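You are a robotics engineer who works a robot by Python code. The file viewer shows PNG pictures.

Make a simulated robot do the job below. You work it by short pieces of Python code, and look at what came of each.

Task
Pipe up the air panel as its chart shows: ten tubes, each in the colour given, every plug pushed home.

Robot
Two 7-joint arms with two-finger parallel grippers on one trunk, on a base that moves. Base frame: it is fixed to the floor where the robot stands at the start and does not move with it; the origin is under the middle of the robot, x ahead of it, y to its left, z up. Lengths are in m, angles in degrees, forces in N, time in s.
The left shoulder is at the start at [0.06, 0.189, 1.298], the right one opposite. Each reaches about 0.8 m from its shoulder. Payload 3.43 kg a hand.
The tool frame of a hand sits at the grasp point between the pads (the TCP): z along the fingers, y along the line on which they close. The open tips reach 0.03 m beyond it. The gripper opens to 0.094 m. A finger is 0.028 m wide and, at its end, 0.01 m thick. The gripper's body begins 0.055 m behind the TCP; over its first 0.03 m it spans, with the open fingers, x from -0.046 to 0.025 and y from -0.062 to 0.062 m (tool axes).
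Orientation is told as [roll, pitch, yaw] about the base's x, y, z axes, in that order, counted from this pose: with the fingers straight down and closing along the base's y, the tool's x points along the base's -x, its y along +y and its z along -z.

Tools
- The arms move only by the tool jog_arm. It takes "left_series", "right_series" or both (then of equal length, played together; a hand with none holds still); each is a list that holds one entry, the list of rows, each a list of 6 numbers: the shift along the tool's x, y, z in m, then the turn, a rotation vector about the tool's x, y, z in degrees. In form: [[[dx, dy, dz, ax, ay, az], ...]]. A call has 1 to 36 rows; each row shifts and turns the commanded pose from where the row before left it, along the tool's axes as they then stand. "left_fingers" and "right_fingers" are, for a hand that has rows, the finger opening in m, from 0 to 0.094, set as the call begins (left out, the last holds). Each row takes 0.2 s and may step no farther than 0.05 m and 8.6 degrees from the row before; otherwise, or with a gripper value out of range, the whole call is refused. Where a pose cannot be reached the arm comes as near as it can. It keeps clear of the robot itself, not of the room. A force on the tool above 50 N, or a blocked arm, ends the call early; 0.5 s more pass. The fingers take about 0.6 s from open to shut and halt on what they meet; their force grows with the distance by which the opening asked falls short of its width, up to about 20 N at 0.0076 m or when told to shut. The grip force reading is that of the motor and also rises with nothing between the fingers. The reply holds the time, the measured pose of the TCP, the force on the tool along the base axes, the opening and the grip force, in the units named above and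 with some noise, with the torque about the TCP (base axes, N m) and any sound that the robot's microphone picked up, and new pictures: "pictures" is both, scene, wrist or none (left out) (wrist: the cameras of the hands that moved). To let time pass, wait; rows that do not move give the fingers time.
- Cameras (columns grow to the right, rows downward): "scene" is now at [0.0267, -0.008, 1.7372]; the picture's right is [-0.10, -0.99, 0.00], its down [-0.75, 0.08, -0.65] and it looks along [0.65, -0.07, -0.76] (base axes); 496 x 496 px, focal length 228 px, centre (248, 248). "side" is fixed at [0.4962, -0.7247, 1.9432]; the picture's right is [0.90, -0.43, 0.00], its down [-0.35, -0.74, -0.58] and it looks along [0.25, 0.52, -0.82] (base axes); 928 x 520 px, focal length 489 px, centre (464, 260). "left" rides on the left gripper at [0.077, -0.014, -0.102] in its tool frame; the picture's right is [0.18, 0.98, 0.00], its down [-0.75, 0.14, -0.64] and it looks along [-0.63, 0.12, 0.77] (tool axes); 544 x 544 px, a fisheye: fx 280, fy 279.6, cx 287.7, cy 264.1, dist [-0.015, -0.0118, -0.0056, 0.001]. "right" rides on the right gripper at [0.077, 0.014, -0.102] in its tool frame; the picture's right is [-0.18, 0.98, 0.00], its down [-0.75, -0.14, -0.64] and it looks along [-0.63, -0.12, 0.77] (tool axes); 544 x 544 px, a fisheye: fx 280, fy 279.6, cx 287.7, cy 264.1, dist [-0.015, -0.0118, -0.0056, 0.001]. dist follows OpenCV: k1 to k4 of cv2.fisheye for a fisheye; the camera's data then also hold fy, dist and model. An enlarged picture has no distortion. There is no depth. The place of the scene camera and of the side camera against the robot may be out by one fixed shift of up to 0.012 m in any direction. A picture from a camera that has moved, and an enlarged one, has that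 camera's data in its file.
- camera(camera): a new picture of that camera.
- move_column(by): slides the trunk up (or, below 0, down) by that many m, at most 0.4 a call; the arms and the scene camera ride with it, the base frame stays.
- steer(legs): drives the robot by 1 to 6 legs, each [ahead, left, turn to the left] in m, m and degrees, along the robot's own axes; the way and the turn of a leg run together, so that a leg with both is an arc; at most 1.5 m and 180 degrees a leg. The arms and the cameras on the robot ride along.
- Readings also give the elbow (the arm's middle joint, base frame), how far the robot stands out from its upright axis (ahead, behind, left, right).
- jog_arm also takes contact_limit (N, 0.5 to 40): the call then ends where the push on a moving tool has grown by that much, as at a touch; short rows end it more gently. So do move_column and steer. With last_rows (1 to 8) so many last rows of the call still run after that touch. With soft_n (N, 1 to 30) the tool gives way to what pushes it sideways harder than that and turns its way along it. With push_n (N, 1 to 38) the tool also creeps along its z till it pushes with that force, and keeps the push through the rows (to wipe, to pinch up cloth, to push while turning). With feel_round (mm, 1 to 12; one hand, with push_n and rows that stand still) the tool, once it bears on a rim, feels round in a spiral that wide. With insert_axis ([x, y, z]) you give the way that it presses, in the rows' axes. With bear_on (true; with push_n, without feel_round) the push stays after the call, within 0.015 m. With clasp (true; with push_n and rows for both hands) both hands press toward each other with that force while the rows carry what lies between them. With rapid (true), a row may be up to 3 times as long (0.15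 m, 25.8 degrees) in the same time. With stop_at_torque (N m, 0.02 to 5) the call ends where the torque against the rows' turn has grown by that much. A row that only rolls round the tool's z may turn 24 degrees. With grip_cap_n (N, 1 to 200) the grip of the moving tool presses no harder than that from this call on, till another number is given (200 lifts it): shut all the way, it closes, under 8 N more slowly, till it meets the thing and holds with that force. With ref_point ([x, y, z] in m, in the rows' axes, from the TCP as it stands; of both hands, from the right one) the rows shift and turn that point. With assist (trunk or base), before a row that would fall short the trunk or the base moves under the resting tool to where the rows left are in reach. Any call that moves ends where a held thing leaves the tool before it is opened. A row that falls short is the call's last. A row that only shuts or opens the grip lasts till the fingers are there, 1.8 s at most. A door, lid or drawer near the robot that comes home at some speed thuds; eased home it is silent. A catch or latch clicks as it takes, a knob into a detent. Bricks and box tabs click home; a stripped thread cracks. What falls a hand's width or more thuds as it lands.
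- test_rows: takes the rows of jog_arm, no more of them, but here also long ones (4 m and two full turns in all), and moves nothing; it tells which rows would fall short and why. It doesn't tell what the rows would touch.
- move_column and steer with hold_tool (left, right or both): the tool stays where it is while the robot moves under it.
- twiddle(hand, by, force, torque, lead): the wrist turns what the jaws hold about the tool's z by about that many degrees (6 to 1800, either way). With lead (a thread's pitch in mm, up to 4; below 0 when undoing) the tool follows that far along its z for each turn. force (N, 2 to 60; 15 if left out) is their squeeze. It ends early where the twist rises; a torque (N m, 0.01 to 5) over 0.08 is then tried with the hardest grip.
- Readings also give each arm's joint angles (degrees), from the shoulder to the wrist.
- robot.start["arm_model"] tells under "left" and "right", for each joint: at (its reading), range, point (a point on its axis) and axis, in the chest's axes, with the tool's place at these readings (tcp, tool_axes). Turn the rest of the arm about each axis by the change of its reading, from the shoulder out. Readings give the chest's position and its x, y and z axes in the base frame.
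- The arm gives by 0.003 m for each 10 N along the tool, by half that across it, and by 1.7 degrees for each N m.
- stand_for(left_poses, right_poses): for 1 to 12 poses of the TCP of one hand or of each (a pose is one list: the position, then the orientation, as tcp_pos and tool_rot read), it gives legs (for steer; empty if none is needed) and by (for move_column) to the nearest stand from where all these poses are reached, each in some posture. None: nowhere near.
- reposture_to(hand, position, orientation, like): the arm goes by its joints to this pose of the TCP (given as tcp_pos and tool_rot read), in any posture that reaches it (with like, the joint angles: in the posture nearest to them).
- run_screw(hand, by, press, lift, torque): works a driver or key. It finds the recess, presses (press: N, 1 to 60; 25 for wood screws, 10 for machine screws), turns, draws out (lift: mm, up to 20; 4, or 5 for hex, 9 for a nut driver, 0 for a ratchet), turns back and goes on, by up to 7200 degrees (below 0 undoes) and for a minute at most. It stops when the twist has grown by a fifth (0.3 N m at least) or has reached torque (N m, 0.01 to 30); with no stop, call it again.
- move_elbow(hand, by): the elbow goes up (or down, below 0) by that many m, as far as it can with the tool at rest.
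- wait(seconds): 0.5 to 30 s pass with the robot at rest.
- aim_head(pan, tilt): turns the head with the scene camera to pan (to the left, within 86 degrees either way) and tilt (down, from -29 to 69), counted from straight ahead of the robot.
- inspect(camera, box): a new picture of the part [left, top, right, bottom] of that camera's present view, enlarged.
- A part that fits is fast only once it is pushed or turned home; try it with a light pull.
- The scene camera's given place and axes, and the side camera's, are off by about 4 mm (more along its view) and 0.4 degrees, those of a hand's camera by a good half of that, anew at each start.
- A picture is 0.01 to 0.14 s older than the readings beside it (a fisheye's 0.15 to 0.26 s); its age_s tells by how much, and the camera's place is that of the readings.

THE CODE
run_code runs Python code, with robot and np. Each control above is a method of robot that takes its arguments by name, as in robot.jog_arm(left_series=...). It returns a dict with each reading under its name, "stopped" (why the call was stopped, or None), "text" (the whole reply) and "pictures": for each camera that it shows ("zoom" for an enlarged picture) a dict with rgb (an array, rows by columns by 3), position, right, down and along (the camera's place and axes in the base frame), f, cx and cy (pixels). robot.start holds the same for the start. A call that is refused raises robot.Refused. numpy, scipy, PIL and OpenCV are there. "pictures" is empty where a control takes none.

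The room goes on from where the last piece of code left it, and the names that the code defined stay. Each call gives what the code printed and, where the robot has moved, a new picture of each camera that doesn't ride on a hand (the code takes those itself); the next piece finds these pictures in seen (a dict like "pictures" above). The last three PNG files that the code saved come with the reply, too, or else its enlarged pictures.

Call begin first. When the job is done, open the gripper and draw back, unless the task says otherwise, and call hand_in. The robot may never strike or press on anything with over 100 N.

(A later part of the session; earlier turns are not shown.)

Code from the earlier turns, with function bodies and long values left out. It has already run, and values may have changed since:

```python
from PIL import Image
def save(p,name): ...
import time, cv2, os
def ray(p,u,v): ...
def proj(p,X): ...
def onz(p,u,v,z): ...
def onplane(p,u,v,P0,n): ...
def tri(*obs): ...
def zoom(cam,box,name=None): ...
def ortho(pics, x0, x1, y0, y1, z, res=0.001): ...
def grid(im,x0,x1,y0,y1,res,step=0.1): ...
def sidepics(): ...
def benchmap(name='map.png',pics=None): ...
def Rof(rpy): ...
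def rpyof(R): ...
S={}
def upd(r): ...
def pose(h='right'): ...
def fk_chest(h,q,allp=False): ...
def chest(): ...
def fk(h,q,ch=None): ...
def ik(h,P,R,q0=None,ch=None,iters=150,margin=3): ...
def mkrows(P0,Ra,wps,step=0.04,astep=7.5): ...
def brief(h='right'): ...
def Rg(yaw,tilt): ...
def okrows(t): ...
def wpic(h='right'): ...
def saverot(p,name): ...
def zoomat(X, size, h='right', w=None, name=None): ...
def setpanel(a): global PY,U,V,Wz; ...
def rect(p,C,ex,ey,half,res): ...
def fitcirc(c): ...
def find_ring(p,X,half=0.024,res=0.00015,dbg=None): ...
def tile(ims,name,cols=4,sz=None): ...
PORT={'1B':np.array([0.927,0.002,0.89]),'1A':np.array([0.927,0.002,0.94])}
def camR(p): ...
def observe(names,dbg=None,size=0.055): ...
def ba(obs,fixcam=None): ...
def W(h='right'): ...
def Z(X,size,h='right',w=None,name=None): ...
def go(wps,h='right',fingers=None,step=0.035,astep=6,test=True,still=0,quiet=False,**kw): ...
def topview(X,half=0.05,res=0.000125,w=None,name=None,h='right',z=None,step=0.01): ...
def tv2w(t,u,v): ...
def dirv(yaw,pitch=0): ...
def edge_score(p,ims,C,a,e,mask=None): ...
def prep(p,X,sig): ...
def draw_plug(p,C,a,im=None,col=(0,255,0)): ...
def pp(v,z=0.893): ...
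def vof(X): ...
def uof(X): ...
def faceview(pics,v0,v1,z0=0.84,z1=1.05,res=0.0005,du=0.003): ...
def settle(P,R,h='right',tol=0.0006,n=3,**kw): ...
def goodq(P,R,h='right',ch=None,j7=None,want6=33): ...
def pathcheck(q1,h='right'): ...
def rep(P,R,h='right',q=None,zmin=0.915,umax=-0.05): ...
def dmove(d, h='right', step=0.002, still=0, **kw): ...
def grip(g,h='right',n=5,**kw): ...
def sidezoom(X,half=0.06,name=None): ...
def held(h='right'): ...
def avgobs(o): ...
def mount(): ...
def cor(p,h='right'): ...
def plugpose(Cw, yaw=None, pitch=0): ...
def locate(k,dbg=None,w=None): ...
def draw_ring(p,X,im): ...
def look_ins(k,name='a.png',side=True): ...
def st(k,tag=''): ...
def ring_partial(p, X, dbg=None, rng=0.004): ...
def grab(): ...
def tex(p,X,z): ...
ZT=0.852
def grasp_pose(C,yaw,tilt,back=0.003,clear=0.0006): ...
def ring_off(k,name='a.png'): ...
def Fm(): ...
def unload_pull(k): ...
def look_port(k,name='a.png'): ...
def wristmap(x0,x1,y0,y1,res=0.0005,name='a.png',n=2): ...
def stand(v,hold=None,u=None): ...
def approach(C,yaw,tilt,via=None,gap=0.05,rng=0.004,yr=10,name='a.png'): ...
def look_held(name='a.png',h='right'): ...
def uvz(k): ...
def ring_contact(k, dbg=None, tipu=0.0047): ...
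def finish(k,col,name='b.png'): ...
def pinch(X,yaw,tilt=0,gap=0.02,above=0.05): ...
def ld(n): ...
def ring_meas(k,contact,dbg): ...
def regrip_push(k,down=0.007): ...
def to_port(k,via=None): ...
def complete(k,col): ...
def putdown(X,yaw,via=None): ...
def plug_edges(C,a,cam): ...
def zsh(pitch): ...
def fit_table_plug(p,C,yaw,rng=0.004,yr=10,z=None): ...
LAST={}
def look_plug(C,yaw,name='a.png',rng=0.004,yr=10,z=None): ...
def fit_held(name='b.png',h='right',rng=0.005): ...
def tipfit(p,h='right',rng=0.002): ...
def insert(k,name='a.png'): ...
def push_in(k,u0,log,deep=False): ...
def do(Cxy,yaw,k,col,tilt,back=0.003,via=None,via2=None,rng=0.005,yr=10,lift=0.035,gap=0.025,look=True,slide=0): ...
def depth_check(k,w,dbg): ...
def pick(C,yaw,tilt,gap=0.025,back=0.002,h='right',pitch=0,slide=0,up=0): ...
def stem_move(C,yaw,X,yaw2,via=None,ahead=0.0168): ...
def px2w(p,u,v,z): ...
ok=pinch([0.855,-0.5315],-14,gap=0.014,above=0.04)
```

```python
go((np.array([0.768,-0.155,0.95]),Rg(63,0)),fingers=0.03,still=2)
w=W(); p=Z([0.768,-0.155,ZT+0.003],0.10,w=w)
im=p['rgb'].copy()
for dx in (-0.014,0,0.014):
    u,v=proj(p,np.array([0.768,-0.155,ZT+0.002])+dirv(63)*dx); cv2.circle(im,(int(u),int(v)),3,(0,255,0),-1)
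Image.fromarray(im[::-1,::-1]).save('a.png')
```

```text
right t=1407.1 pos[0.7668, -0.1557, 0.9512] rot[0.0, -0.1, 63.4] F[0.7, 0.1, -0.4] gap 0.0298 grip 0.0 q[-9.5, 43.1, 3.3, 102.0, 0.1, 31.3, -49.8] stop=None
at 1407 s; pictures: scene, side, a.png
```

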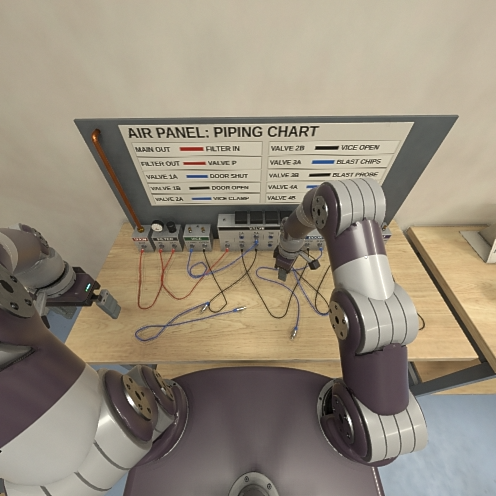

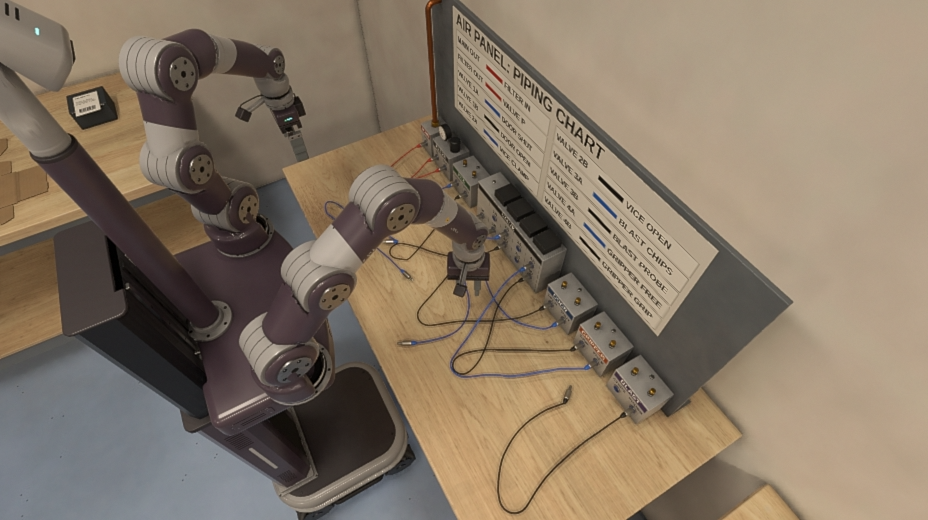

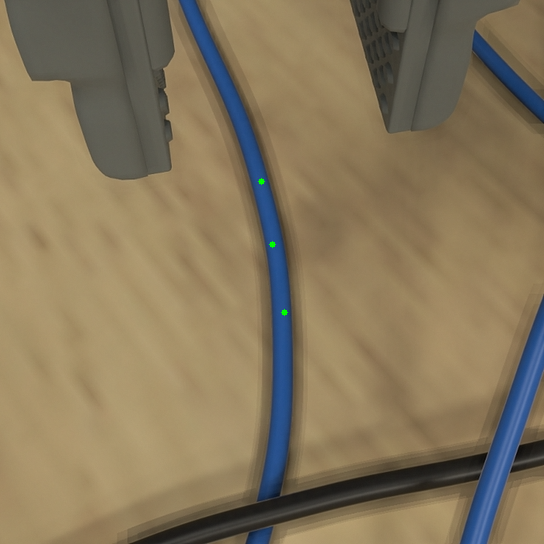

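```python
ok=pinch([0.768,-0.155],63,gap=0.015,above=0.04)
if ok:
    P,R=pose(); z=P[2]; PIN=P.copy()
    go([(np.array([0.775,-0.13,z+0.03]),Rg(63,8)),(np.array([0.78,-0.08,z+0.10]),Rg(63,18)),(np.array([0.78,-0.05,z+0.17]),Rg(63,20))],step=0.008,contact_limit=4,still=3)
    saverot(W(),'b.png'); zoom('side',(380,230,560,380),'c.png')
```

```text
touch dz -0.4 True
gap 0.003
right t=1423.4 pos[0.7792, -0.0498, 1.0491] rot[0.2, -19.9, 62.8] F[0.5, 0.1, -0.6] gap 0.0029 grip 19.8 q[-16.0, 31.5, 3.1, 101.9, 26.5, 31.4, -64.0] stop=None
at 1423 s; pictures: scene, side, b.png, c.png
```

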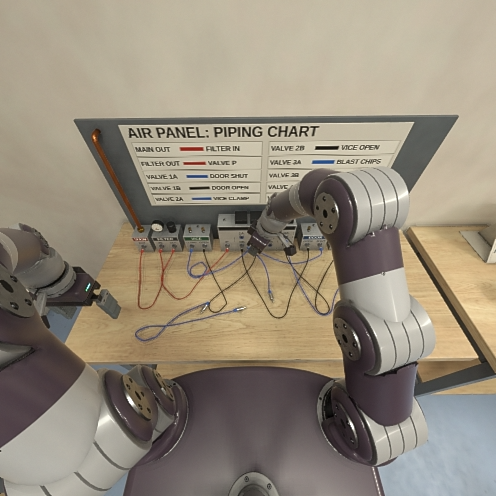

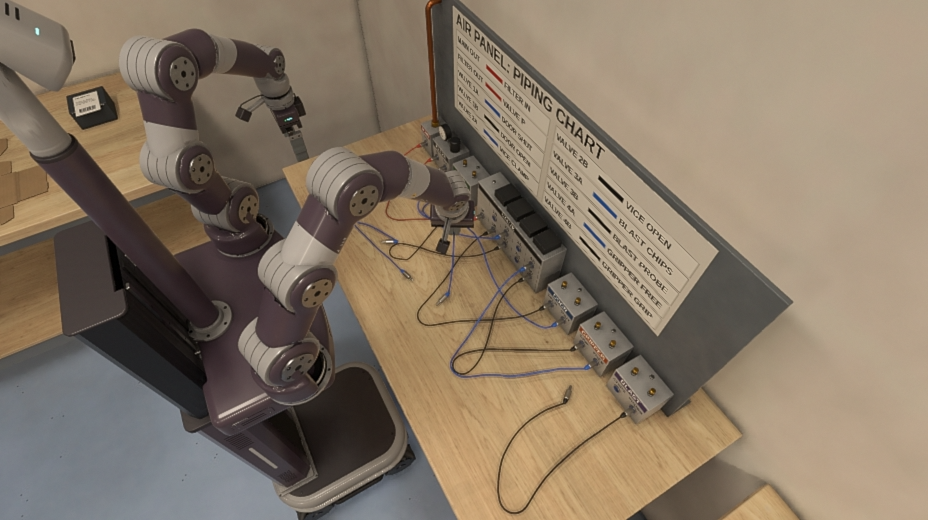

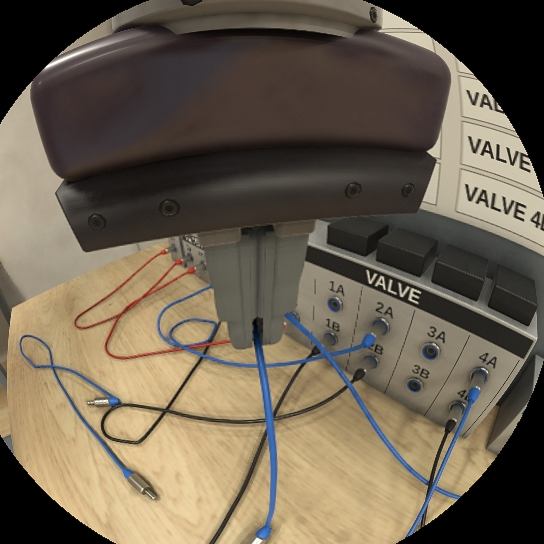

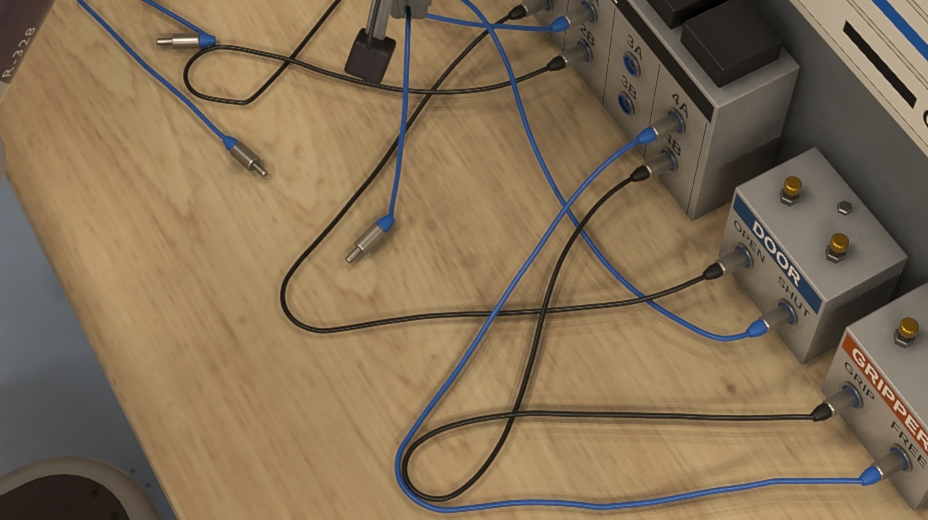

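```python
go([(np.array([0.76,-0.07,z+0.225]),Rg(63,20)),(np.array([0.66,-0.15,z+0.225]),Rg(70,20))],step=0.012,contact_limit=4,still=6)
zoom('side',(340,230,560,400),'c.png'); zoom('scene',(220,220,380,360),'b.png')
```

```text
right t=1432.3 pos[0.6601, -0.1507, 1.1038] rot[-0.2, -20.2, 70.3] F[0.6, 0.4, -0.1] gap 0.0029 grip 19.6 q[-3.7, 3.7, 6.9, 127.7, 31.3, 35.9, -87.1] stop=None
at 1433 s; pictures: scene, side, c.png, b.png
```

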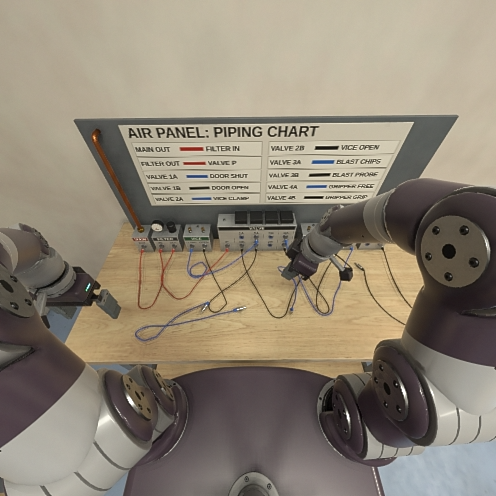

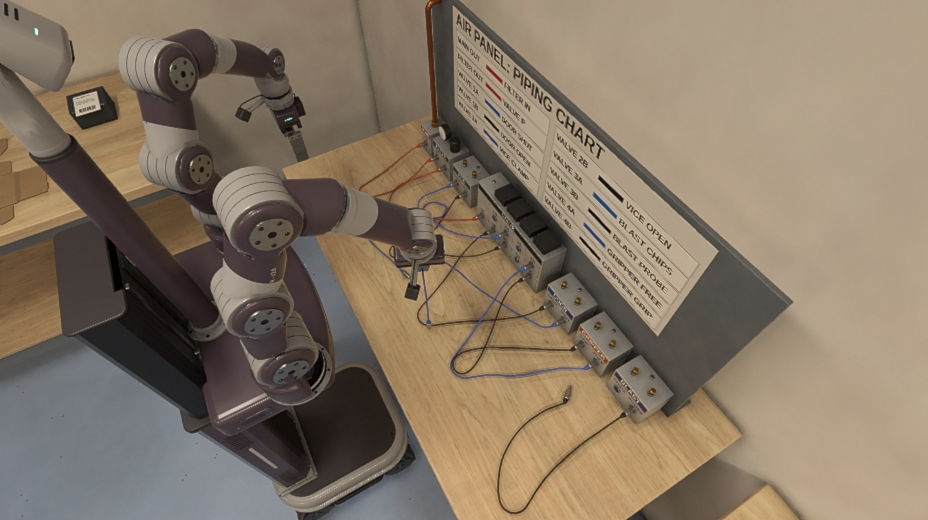

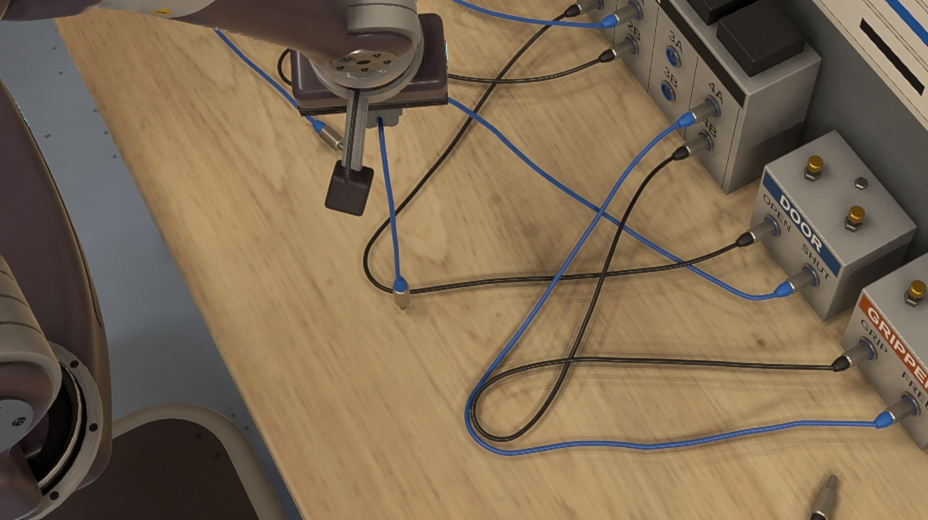

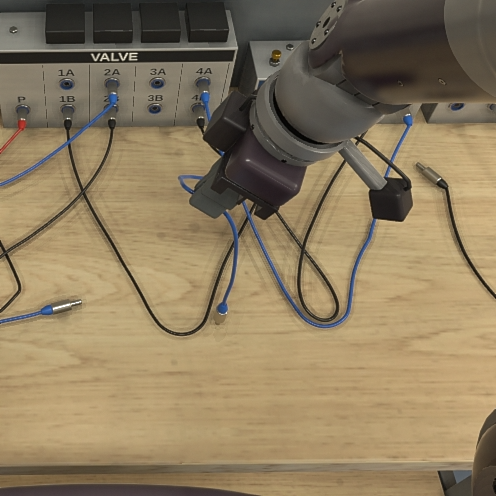

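```python
p1=zoom('side',(340,230,560,400)); p2=zoom('scene',(220,220,380,360))
def ray(p,u,v):
    d=np.array(p['along'])+np.array(p['right'])*(u-p['cx'])/p['f']+np.array(p['down'])*(v-p['cy'])/p['f']; return np.array(p['position']),d/np.linalg.norm(d)
def tri2(rs):
    A=sum(np.eye(3)-np.outer(d,d) for o,d in rs); b=sum((np.eye(3)-np.outer(d,d))@o for o,d in rs); return np.linalg.solve(A,b)
print(tri2([ray(p1,400,281),ray(p2,223,304)]), tri2([ray(p1,403,309),ray(p2,219,324)]))
```

```text
[ 0.6549 -0.1896  0.9038] [ 0.6533 -0.1913  0.8591]
at 1435 s; pictures: 1779_zoom.png, 1780_zoom.png
```

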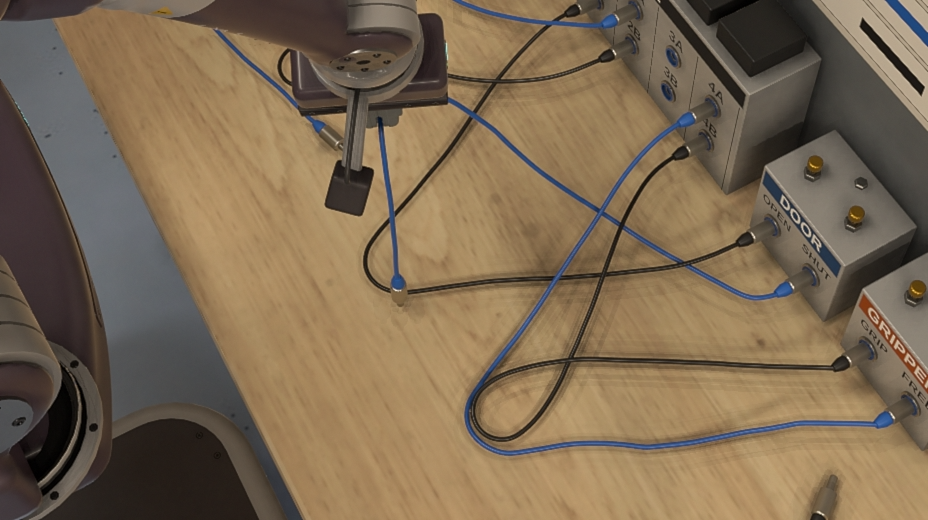

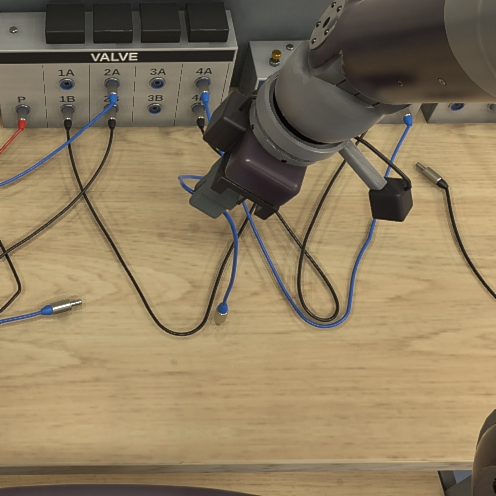

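```python
go([(np.array([0.625,-0.19,z+0.228]),Rg(70,20))],step=0.008,contact_limit=4,still=5,quiet=True)
go([(np.array([0.62,-0.15,z+0.195]),Rg(72,20)),(np.array([0.63,-0.115,z+0.16]),Rg(70,20)),(np.array([0.665,-0.085,z+0.10]),Rg(62,15)),(np.array([0.71,-0.075,z+0.03]),Rg(55,5)),(np.array([0.715,-0.075,z+0.012]),Rg(55,0))],step=0.01,contact_limit=4,still=2)
for g in (0.012,0.025,0.045): grip(g,n=3)
dmove([0,0,0.06],step=0.015)
go((np.array([0.66,-0.13,1.03]),Rg(5,0)),fingers=0.094,still=2)
pics=wristmap(0.52,0.82,-0.30,0.04,res=0.0004,n=2)
```

```text
right t=1450.4 pos[0.7167, -0.0721, 0.8919] rot[0.2, -0.1, 54.7] F[0.4, 0.2, -0.5] gap 0.0030 grip 19.8 q[-22.7, 51.6, 0.6, 106.7, 0.6, 21.0, -28.4] stop=None
right t=1457.4 pos[0.661, -0.1318, 1.0309] rot[0.3, 0.3, 5.1] F[-0.5, 0.5, -0.2] gap 0.0937 grip 0.1 q[-17.7, 23.4, -1.0, 126.0, 0.7, 31.8, 16.2] stop=None
at 1457 s; pictures: scene, side, a.png
```

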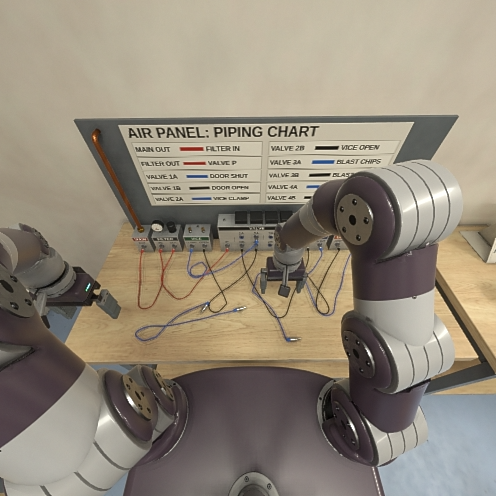

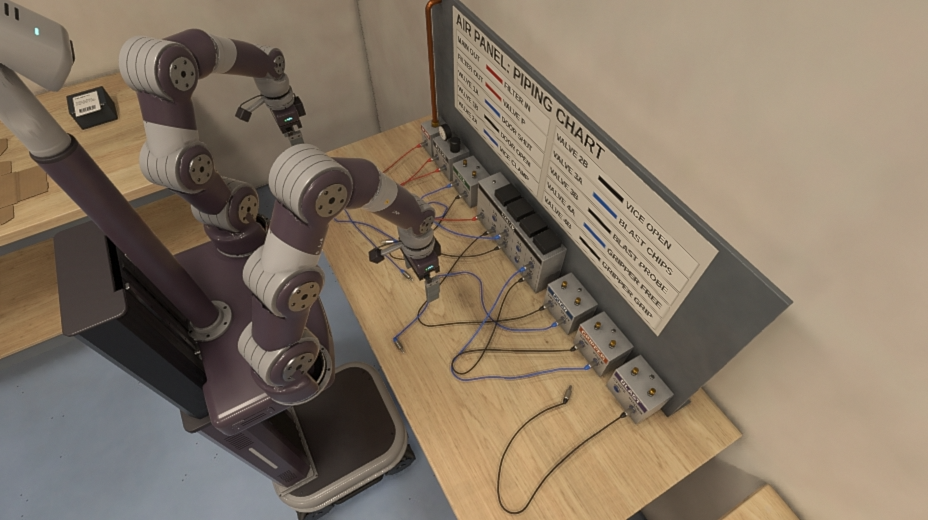

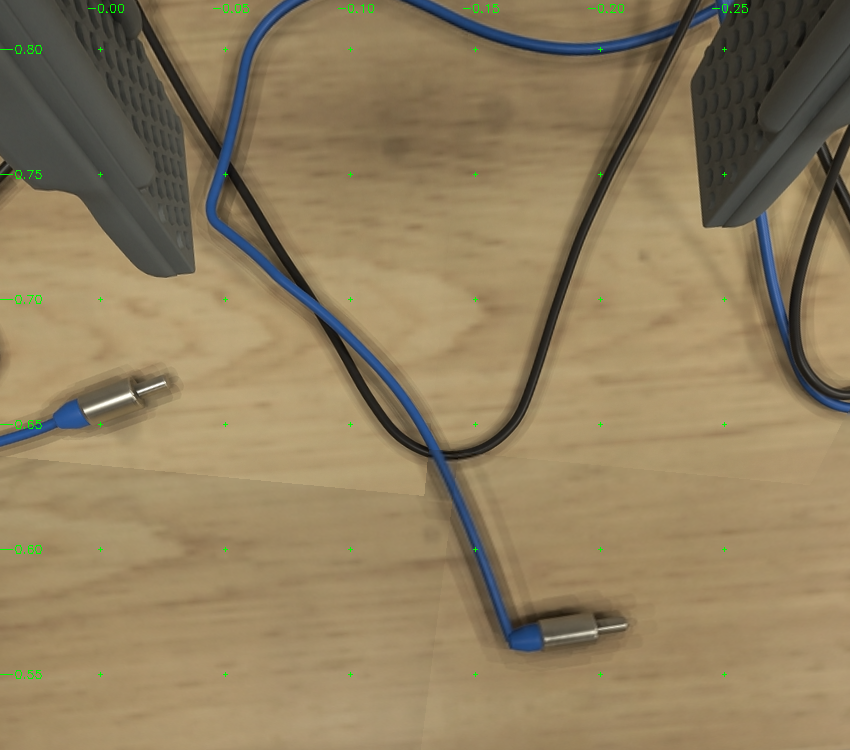

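```python
print(do([0.569,-0.198],-84,'1A','blue',16,back=0.002,via=[(np.array([0.62,-0.15,1.0]),Rg(-45,8))],rng=0.006,via2=lambda:[plugpose([0.62,-0.15,0.98],-60),plugpose([0.72,-0.03,1.02],-20),plugpose([0.82,0.0,0.97],5)]))
```

```text
right t=1462.2 pos[0.5684, -0.175, 0.917] rot[-0.1, -16.1, -83.9] F[0.4, -0.2, 0.1] gap 0.0503 grip 0.1 q[-29.7, 14.9, 41.4, 119.9, -51.7, 18.3, 169.1] stop=None
plug [ 0.5707 -0.1964  0.8585] yaw -81.7 pitch -1.5 score 0.80 moved [1.7 1.6 0. ]
touch True dz vs plan -0.8 xy err [-0.6  0.5]
grip 0.0118 19.9
held: shift 1.2 mm pitch 0.5 score 0.74 tilt 15.5; shoulder ahead of finger corner 3.5, of box -3.6
right t=1478.9 pos[0.8785, 0.0051, 0.9641] rot[0.1, -15.4, 5.3] F[-0.4, -0.4, -0.7] gap 0.0118 grip 19.9 q[-24.7, 52.9, 13.7, 58.1, -9.0, 41.4, 29.6] stop=None
   standoff needed v,z -0.0 3.5 (ring score 44, ring-map -0.1 1.8, tip dz [0.  0.2])
   standoff needed v,z -0.2 -1.0 (ring score 41, ring-map -0.1 -0.1, tip dz [-0.1  0.2])
touch uvz [-9.2  0.5  0.2]
-9.2:[-2, -2, 0] -7.0:[-4, -2, 1] -4.4:[-4, -2, 1] -2.7:[-6, -1, 1] -3.0:[-8, -2, -1] -1.4:[-11, -2, 0] -1.4:[-14, -2, 0] 3.1:[-9, -2, -1] snap snap
m seat uvz [3.2 0.6 0.6] F [-10.3  -2.   -0.2] M [-0.05, 0.28, -0.07] gap 0.0118 [] 
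m pull uvz [ 1.5 -0.2  0.5] F [ 5.  -2.9 -0.8] M [-0.06, -0.13, -0.08] gap 0.0118 [] 
DONE {'DOPEN': 'black', '1B': 'black', '2B': 'black', 'VOPEN': 'black', 'FOUT': 'red', 'MAIN': 'red', 'P': 'red', 'FIN': 'red', 'SHUT': 'blue', '2A': 'blue', 'CLAMP': 'blue', '4B': 'black', 'GRIP': 'black', '4A': 'blue', 'FREE': 'blue', 'PROBE': 'black', '1A': 'blue'}
True
at 1502 s; pictures: scene, side, c.png, a.png, b.png
```

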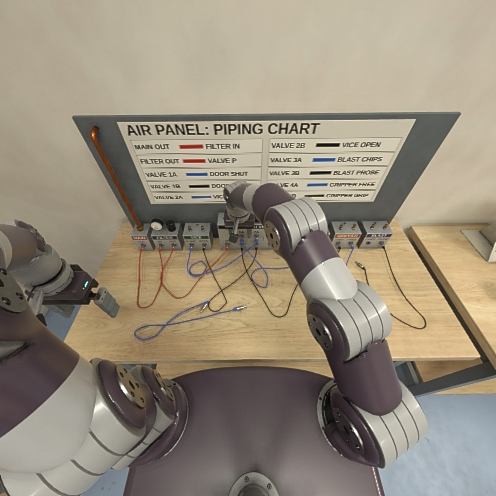

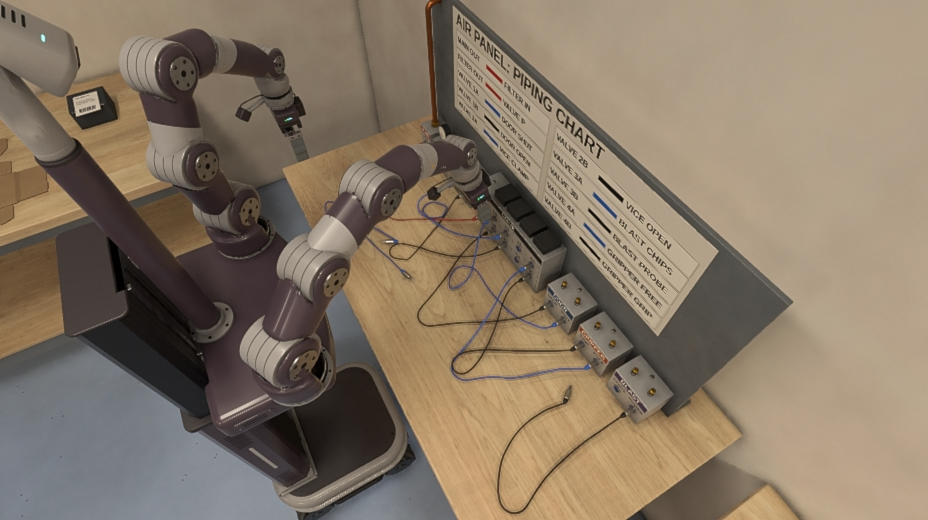

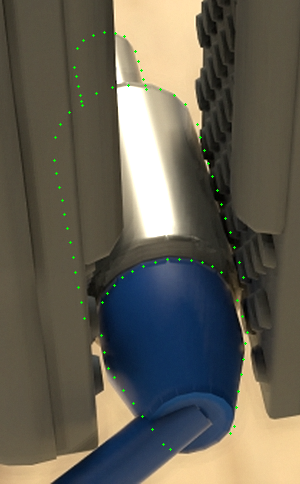

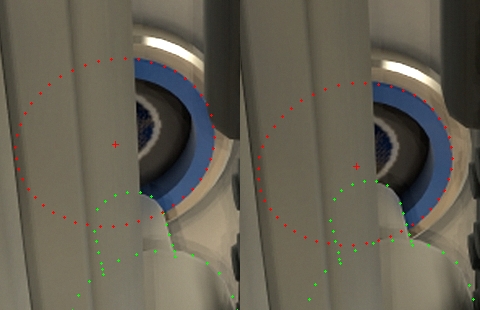

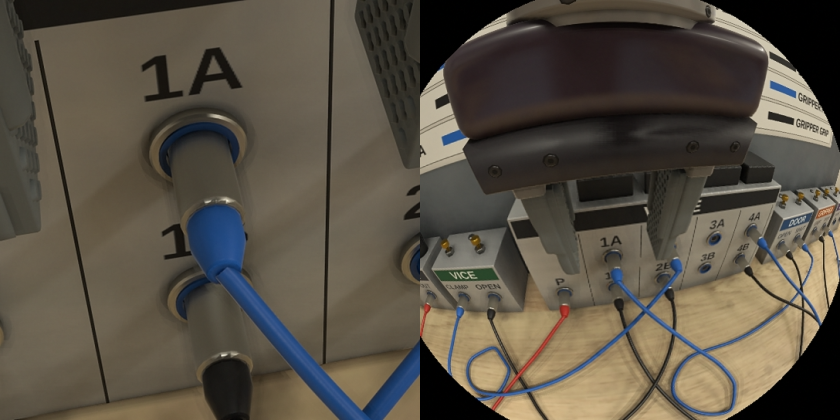

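```python
go([(np.array([0.82,0.0,1.06]),Rg(5,10)),(np.array([0.78,-0.2,1.06]),Rg(5,10))])
stand(-0.11,hold='right')
C,yaw=approach([0.883,-0.458],39,19.5,via=[(np.array([0.82,-0.42,1.03]),Rg(25,15))],rng=0.006)
```

```text
right t=1504.3 pos[0.7803, -0.202, 1.0587] rot[0.5, -10.2, 5.1] F[0.5, -0.6, -0.7] gap 0.0498 grip 0.0 q[-3.1, 14.8, 23.0, 94.7, 0.2, 37.2, 1.9] stop=None
stand [0.2913, -0.1547, 4.3] u,v -0.640 -0.108 None
right t=1510.3 pos[0.8634, -0.4754, 0.9169] rot[0.1, -19.8, 38.9] F[0.0, -0.2, 1.0] gap 0.0498 grip 0.0 q[26.3, 44.6, 27.0, 66.7, 30.4, 35.8, -85.0] stop=None
plug [ 0.8772 -0.4571  0.8585] yaw 38.7 pitch -0.3 score 0.66 moved [-5.8  0.9  0. ]
at 1510 s; pictures: scene, side, a.png
```

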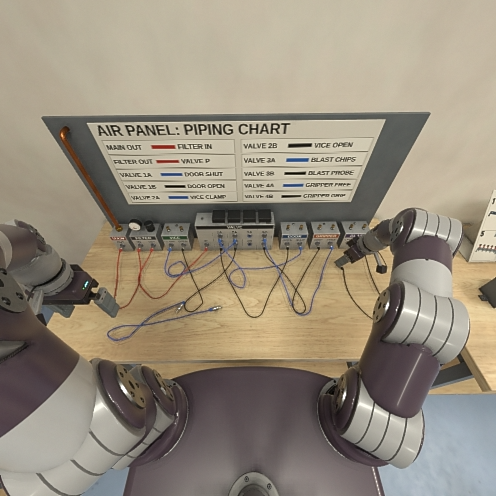

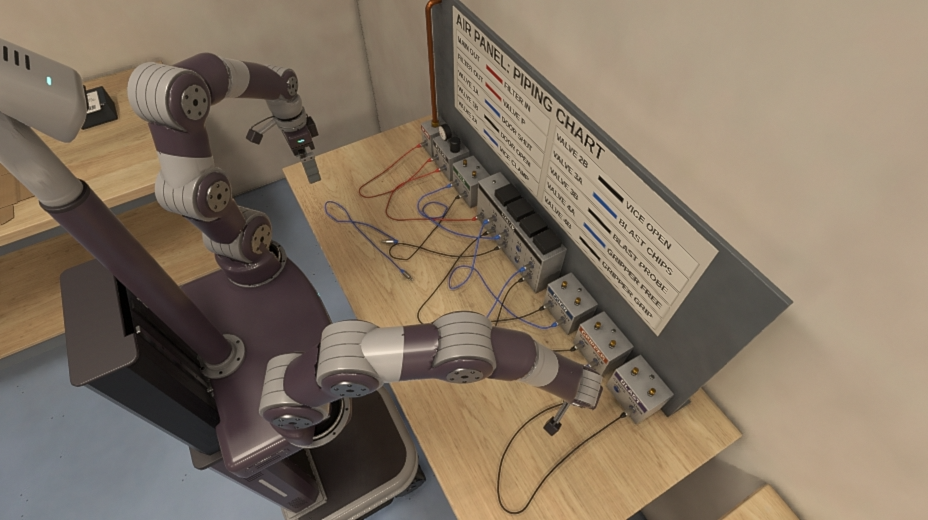

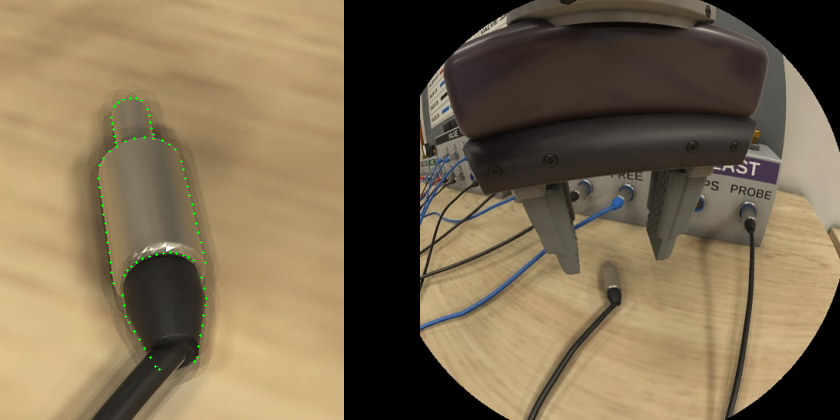

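```python
ok=pick(C,yaw,19.5,back=0.0025)
if ok:
    dmove(Wz*0.035,step=0.01,still=3); fit_held('c.png')
    go([plugpose([0.83,-0.43,0.97],20),plugpose([0.80,-0.30,0.99],5),plugpose([0.82,-0.17,0.99],5)],step=0.015,quiet=True)
    go([plugpose([0.86,-0.115,0.98],5),plugpose(PORT['3B']-U*0.045+Wz*0.03,5)],step=0.008,contact_limit=3,still=2)
    saverot(W(),'b.png')
```

```text
touch True dz vs plan -0.3 xy err [-1.4 -1. ]
grip 0.0118 20.0
held: shift 3.6 mm pitch 0.0 score 0.58 tilt 19.5; shoulder ahead of finger corner 7.0, of box 6.5
right t=1531.4 pos[0.8574, -0.1124, 0.9464] rot[-0.4, -19.5, 5.1] F[0.1, 0.3, -0.5] gap 0.0117 grip 19.7 q[-23.6, 44.1, 19.1, 74.1, -18.0, 25.8, 37.8] stop=None
at 1531 s; pictures: scene, side, c.png, b.png
```

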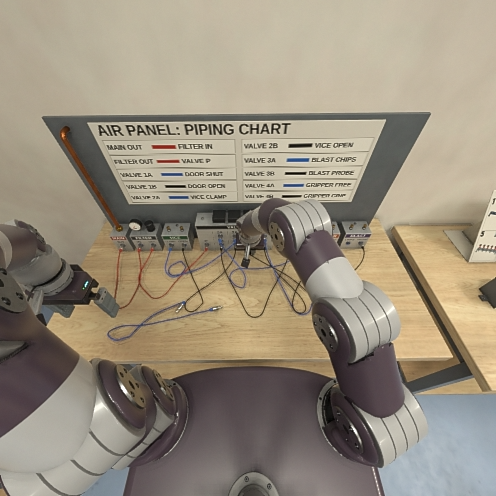

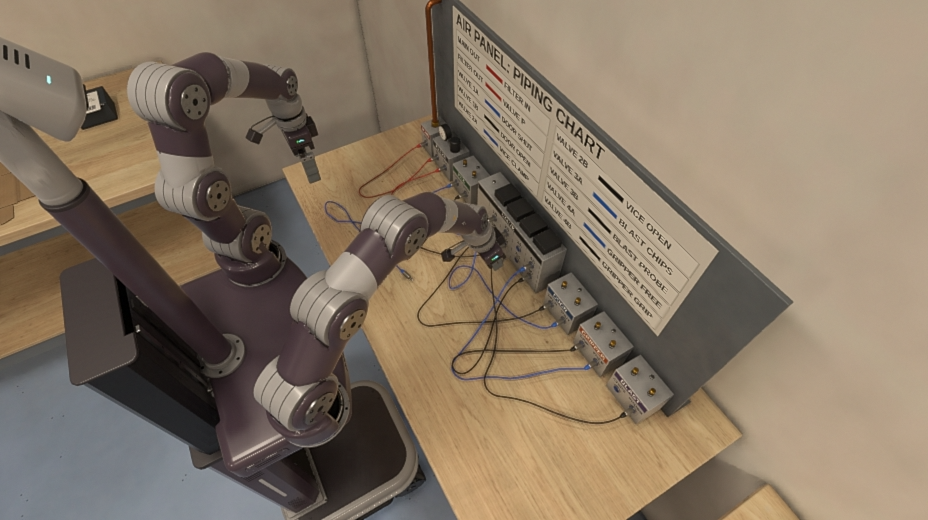

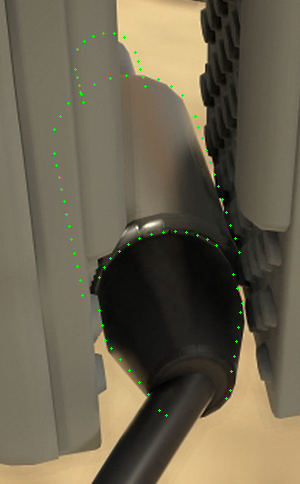

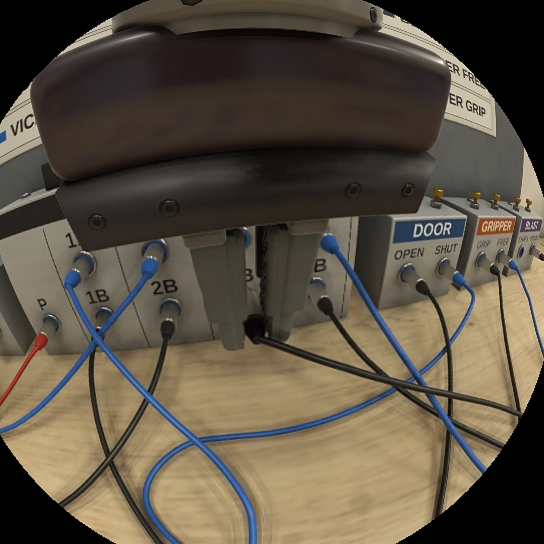

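```python
to_port('3B'); print(complete('3B','black'))
```

```text
right t=1533.3 pos[0.882, -0.109, 0.916] rot[0.0, -19.5, 4.9] F[-0.1, -0.5, -1.2] gap 0.0117 grip 20.1 q[-22.4, 52.4, 17.0, 66.7, -15.7, 26.6, 34.6] stop=None
   standoff needed v,z -2.2 -0.2 (ring score 48, ring-map -1.1 -0.3, tip dz [0.2 0. ])
   standoff needed v,z 0.4 0.6 (ring score 40, ring-map -0.7 -1.0, tip dz [-0.8  0. ])
touch uvz [-6.5 -1.5  0.7]
-6.2:[-4, 1, 1] -6.0:[-5, 1, 2] -3.5:[-5, 1, 1] -3.6:[-7, 3, 1] -1.4:[-10, 1, 1] -2.2:[-12, 2, 1] 2.0:[-10, 1, 1] snap snap
m seat uvz [ 2.3 -0.6 -0. ] F [-10.    1.4  -0.7] M [0.07, 0.34, 0.11] gap 0.0117 [] 
m pull uvz [ 2.3 -0.5  0. ] F [ 5.1  0.7 -3.7] M [0.0, -0.03, 0.01] gap 0.0117 [] 
DONE {'DOPEN': 'black', '1B': 'black', '2B': 'black', 'VOPEN': 'black', 'FOUT': 'red', 'MAIN': 'red', 'P': 'red', 'FIN': 'red', 'SHUT': 'blue', '2A': 'blue', 'CLAMP': 'blue', '4B': 'black', 'GRIP': 'black', '4A': 'blue', 'FREE': 'blue', 'PROBE': 'black', '1A': 'blue', '3B': 'black'}
True
at 1556 s; pictures: scene, side, a.png, b.png
```

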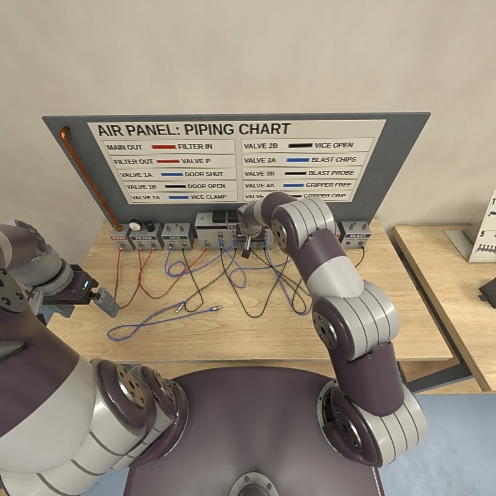

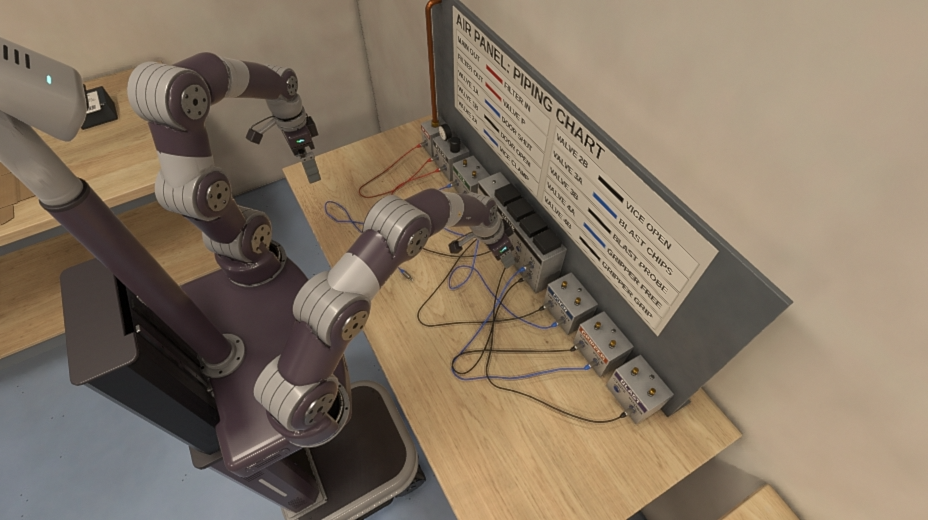

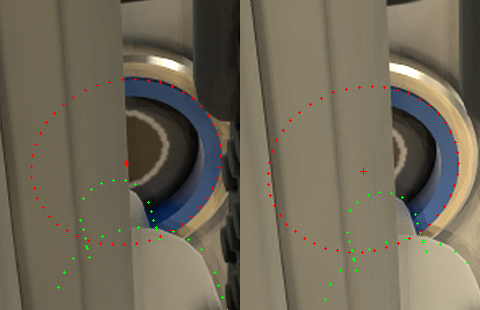

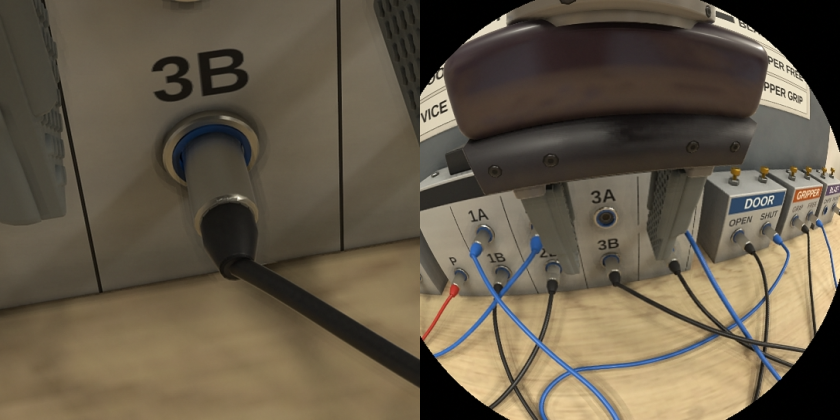

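```python
go([(np.array([0.82,-0.11,1.05]),Rg(5,10)),(np.array([0.72,-0.03,1.07]),Rg(5,0))],fingers=0.094)
stand(0.10,hold='right')
go((np.array([0.68,0.10,1.09]),Rg(5,0)),still=2)
pics=wristmap(0.46,0.82,-0.12,0.44,res=0.0006,n=2)
```

```text
TEST: right hand would fall short: row 19 (row 19: joint 6 at its end (1 is at the shoulder); short by 0.01 m and 1.0 degrees; the last pose is in reach with the trunk moved by 0.05 m; with assist the robot looks for a place from which the rows are in reach)
Traceback (most recent call last):
  File "code156", line 1, in <module>
    go([(np.array([0.82,-0.11,1.05]),Rg(5,10)),(np.array([0.72,-0.03,1.07]),Rg(5,0))],fingers=0.094)
    ~~^^^^^^^^^^^^^^^^^^^^^^^^^^^^^^^^^^^^^^^^^^^^^^^^^^^^^^^^^^^^^^^^^^^^^^^^^^^^^^^^^^^^^^^^^^^^^^
  File "code20", line 11, in go
    print('TEST:',t['text'][:500]); raise RuntimeError('unreachable')
                                    ^^^^^^^^^^^^^^^^^^^^^^^^^^^^^^^^^
RuntimeError: unreachable
at 1556 s; pictures: scene, side
```

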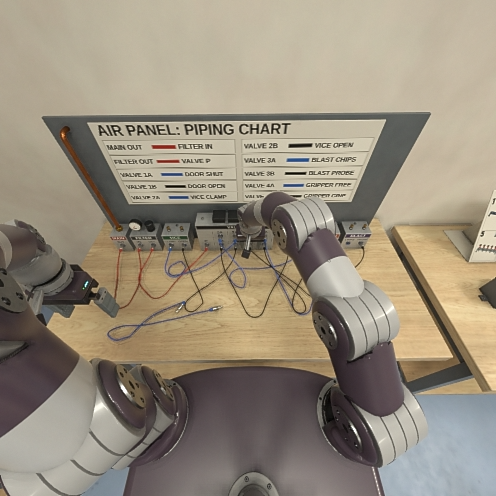

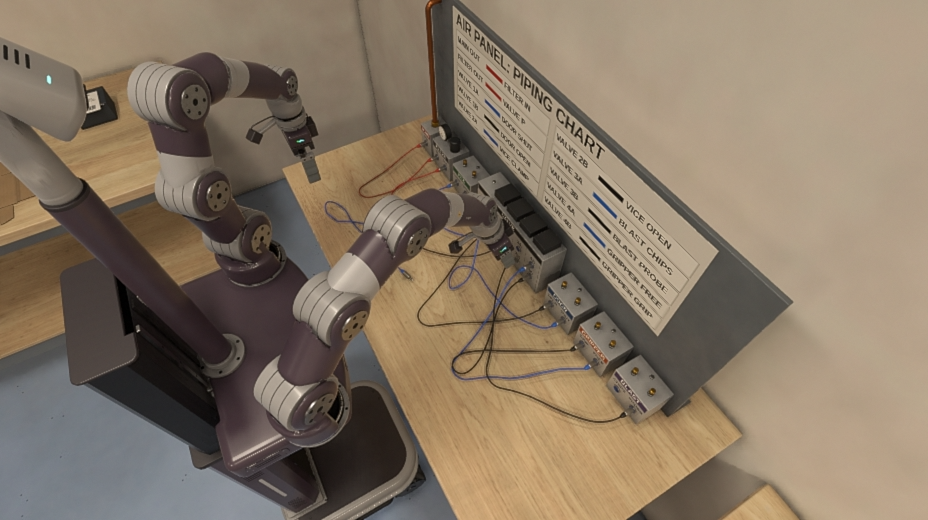

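```python
print(brief(),S['chest position'])
go([(np.array([0.82,-0.11,1.03]),Rg(5,14)),(np.array([0.74,-0.06,1.03]),Rg(5,10))],fingers=0.094)
stand(0.10,hold='right')
go((np.array([0.68,0.10,1.05]),Rg(5,5)),still=2)
pics=wristmap(0.46,0.82,-0.12,0.44,res=0.0006,n=2)
```

```text
right t=1556.2 pos[0.8769, -0.1127, 0.9683] rot[0.0, -19.5, 5.0] F[0.0, -0.4, -0.5] gap 0.0498 grip 0.0 q[-22.4, 45.2, 16.2, 70.6, -14.2, 30.3, 32.8] stop=None [0.292, -0.1541, 1.1603]
right t=1558.0 pos[0.7386, -0.0598, 1.0294] rot[-0.1, -10.1, 4.8] F[-0.3, 1.0, 0.1] gap 0.0938 grip 0.1 q[-35.2, 27.3, 18.1, 86.6, -8.9, 39.9, 41.0] stop=None
stand [0.2777, 0.0532, 4.6] u,v -0.639 0.099 None
right t=1564.2 pos[0.6815, 0.0989, 1.0511] rot[0.1, -5.0, 4.9] F[0.5, -0.1, -0.8] gap 0.0938 grip 0.1 q[-31.6, 16.8, 20.1, 97.3, -3.7, 41.4, 33.8] stop=None
at 1564 s; pictures: scene, side, a.png
```

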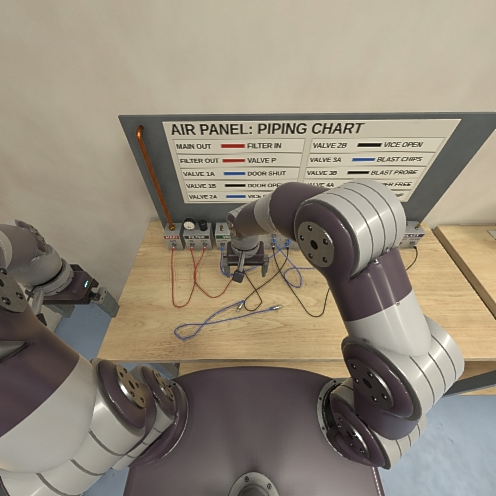

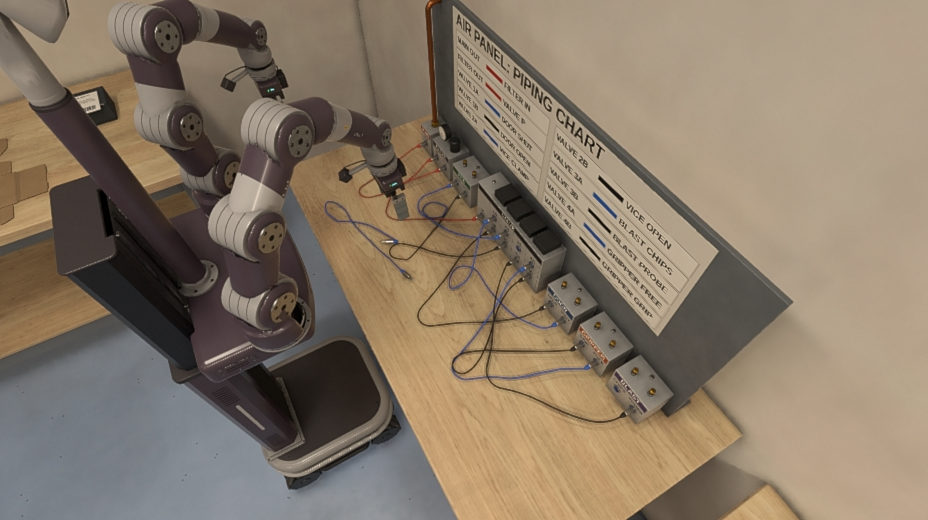

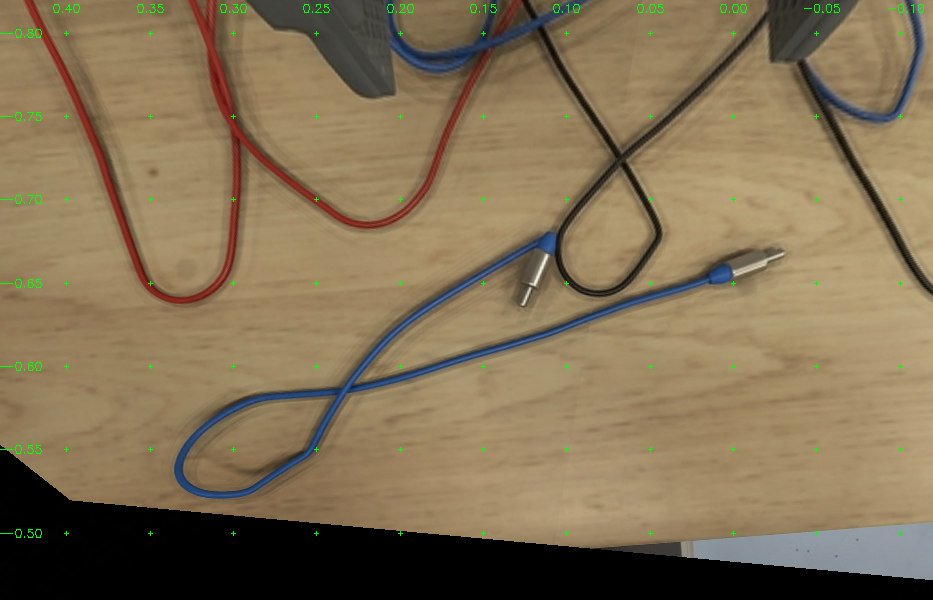

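```python
C,yaw=approach([0.663,-0.018],-70,13,via=[(np.array([0.67,0.03,1.0]),Rg(-35,10))],rng=0.006)
if LAST['sc']>0.6:
    ok=pick(C,yaw,13,back=0.003)
    if ok:
        dmove(Wz*0.035,step=0.01,still=3); fit_held('c.png')
```

```text
right t=1567.9 pos[0.6543, 0.0042, 0.9168] rot[-0.1, -13.2, -69.9] F[0.3, -0.4, 0.3] gap 0.0498 grip 0.1 q[-27.3, 20.0, 40.8, 98.2, -29.4, 26.7, 128.6] stop=None
plug [ 0.6632 -0.016   0.8585] yaw -70.7 pitch -0.5 score 0.76 moved [0.2 2.  0. ]
touch True dz vs plan 0.1 xy err [-1.5  0.2]
grip 0.0116 19.5
held: shift -0.0 mm pitch -2.0 score 0.64 tilt 15.0; shoulder ahead of finger corner 3.4, of box -4.5
at 1576 s; pictures: scene, side, a.png, c.png
```

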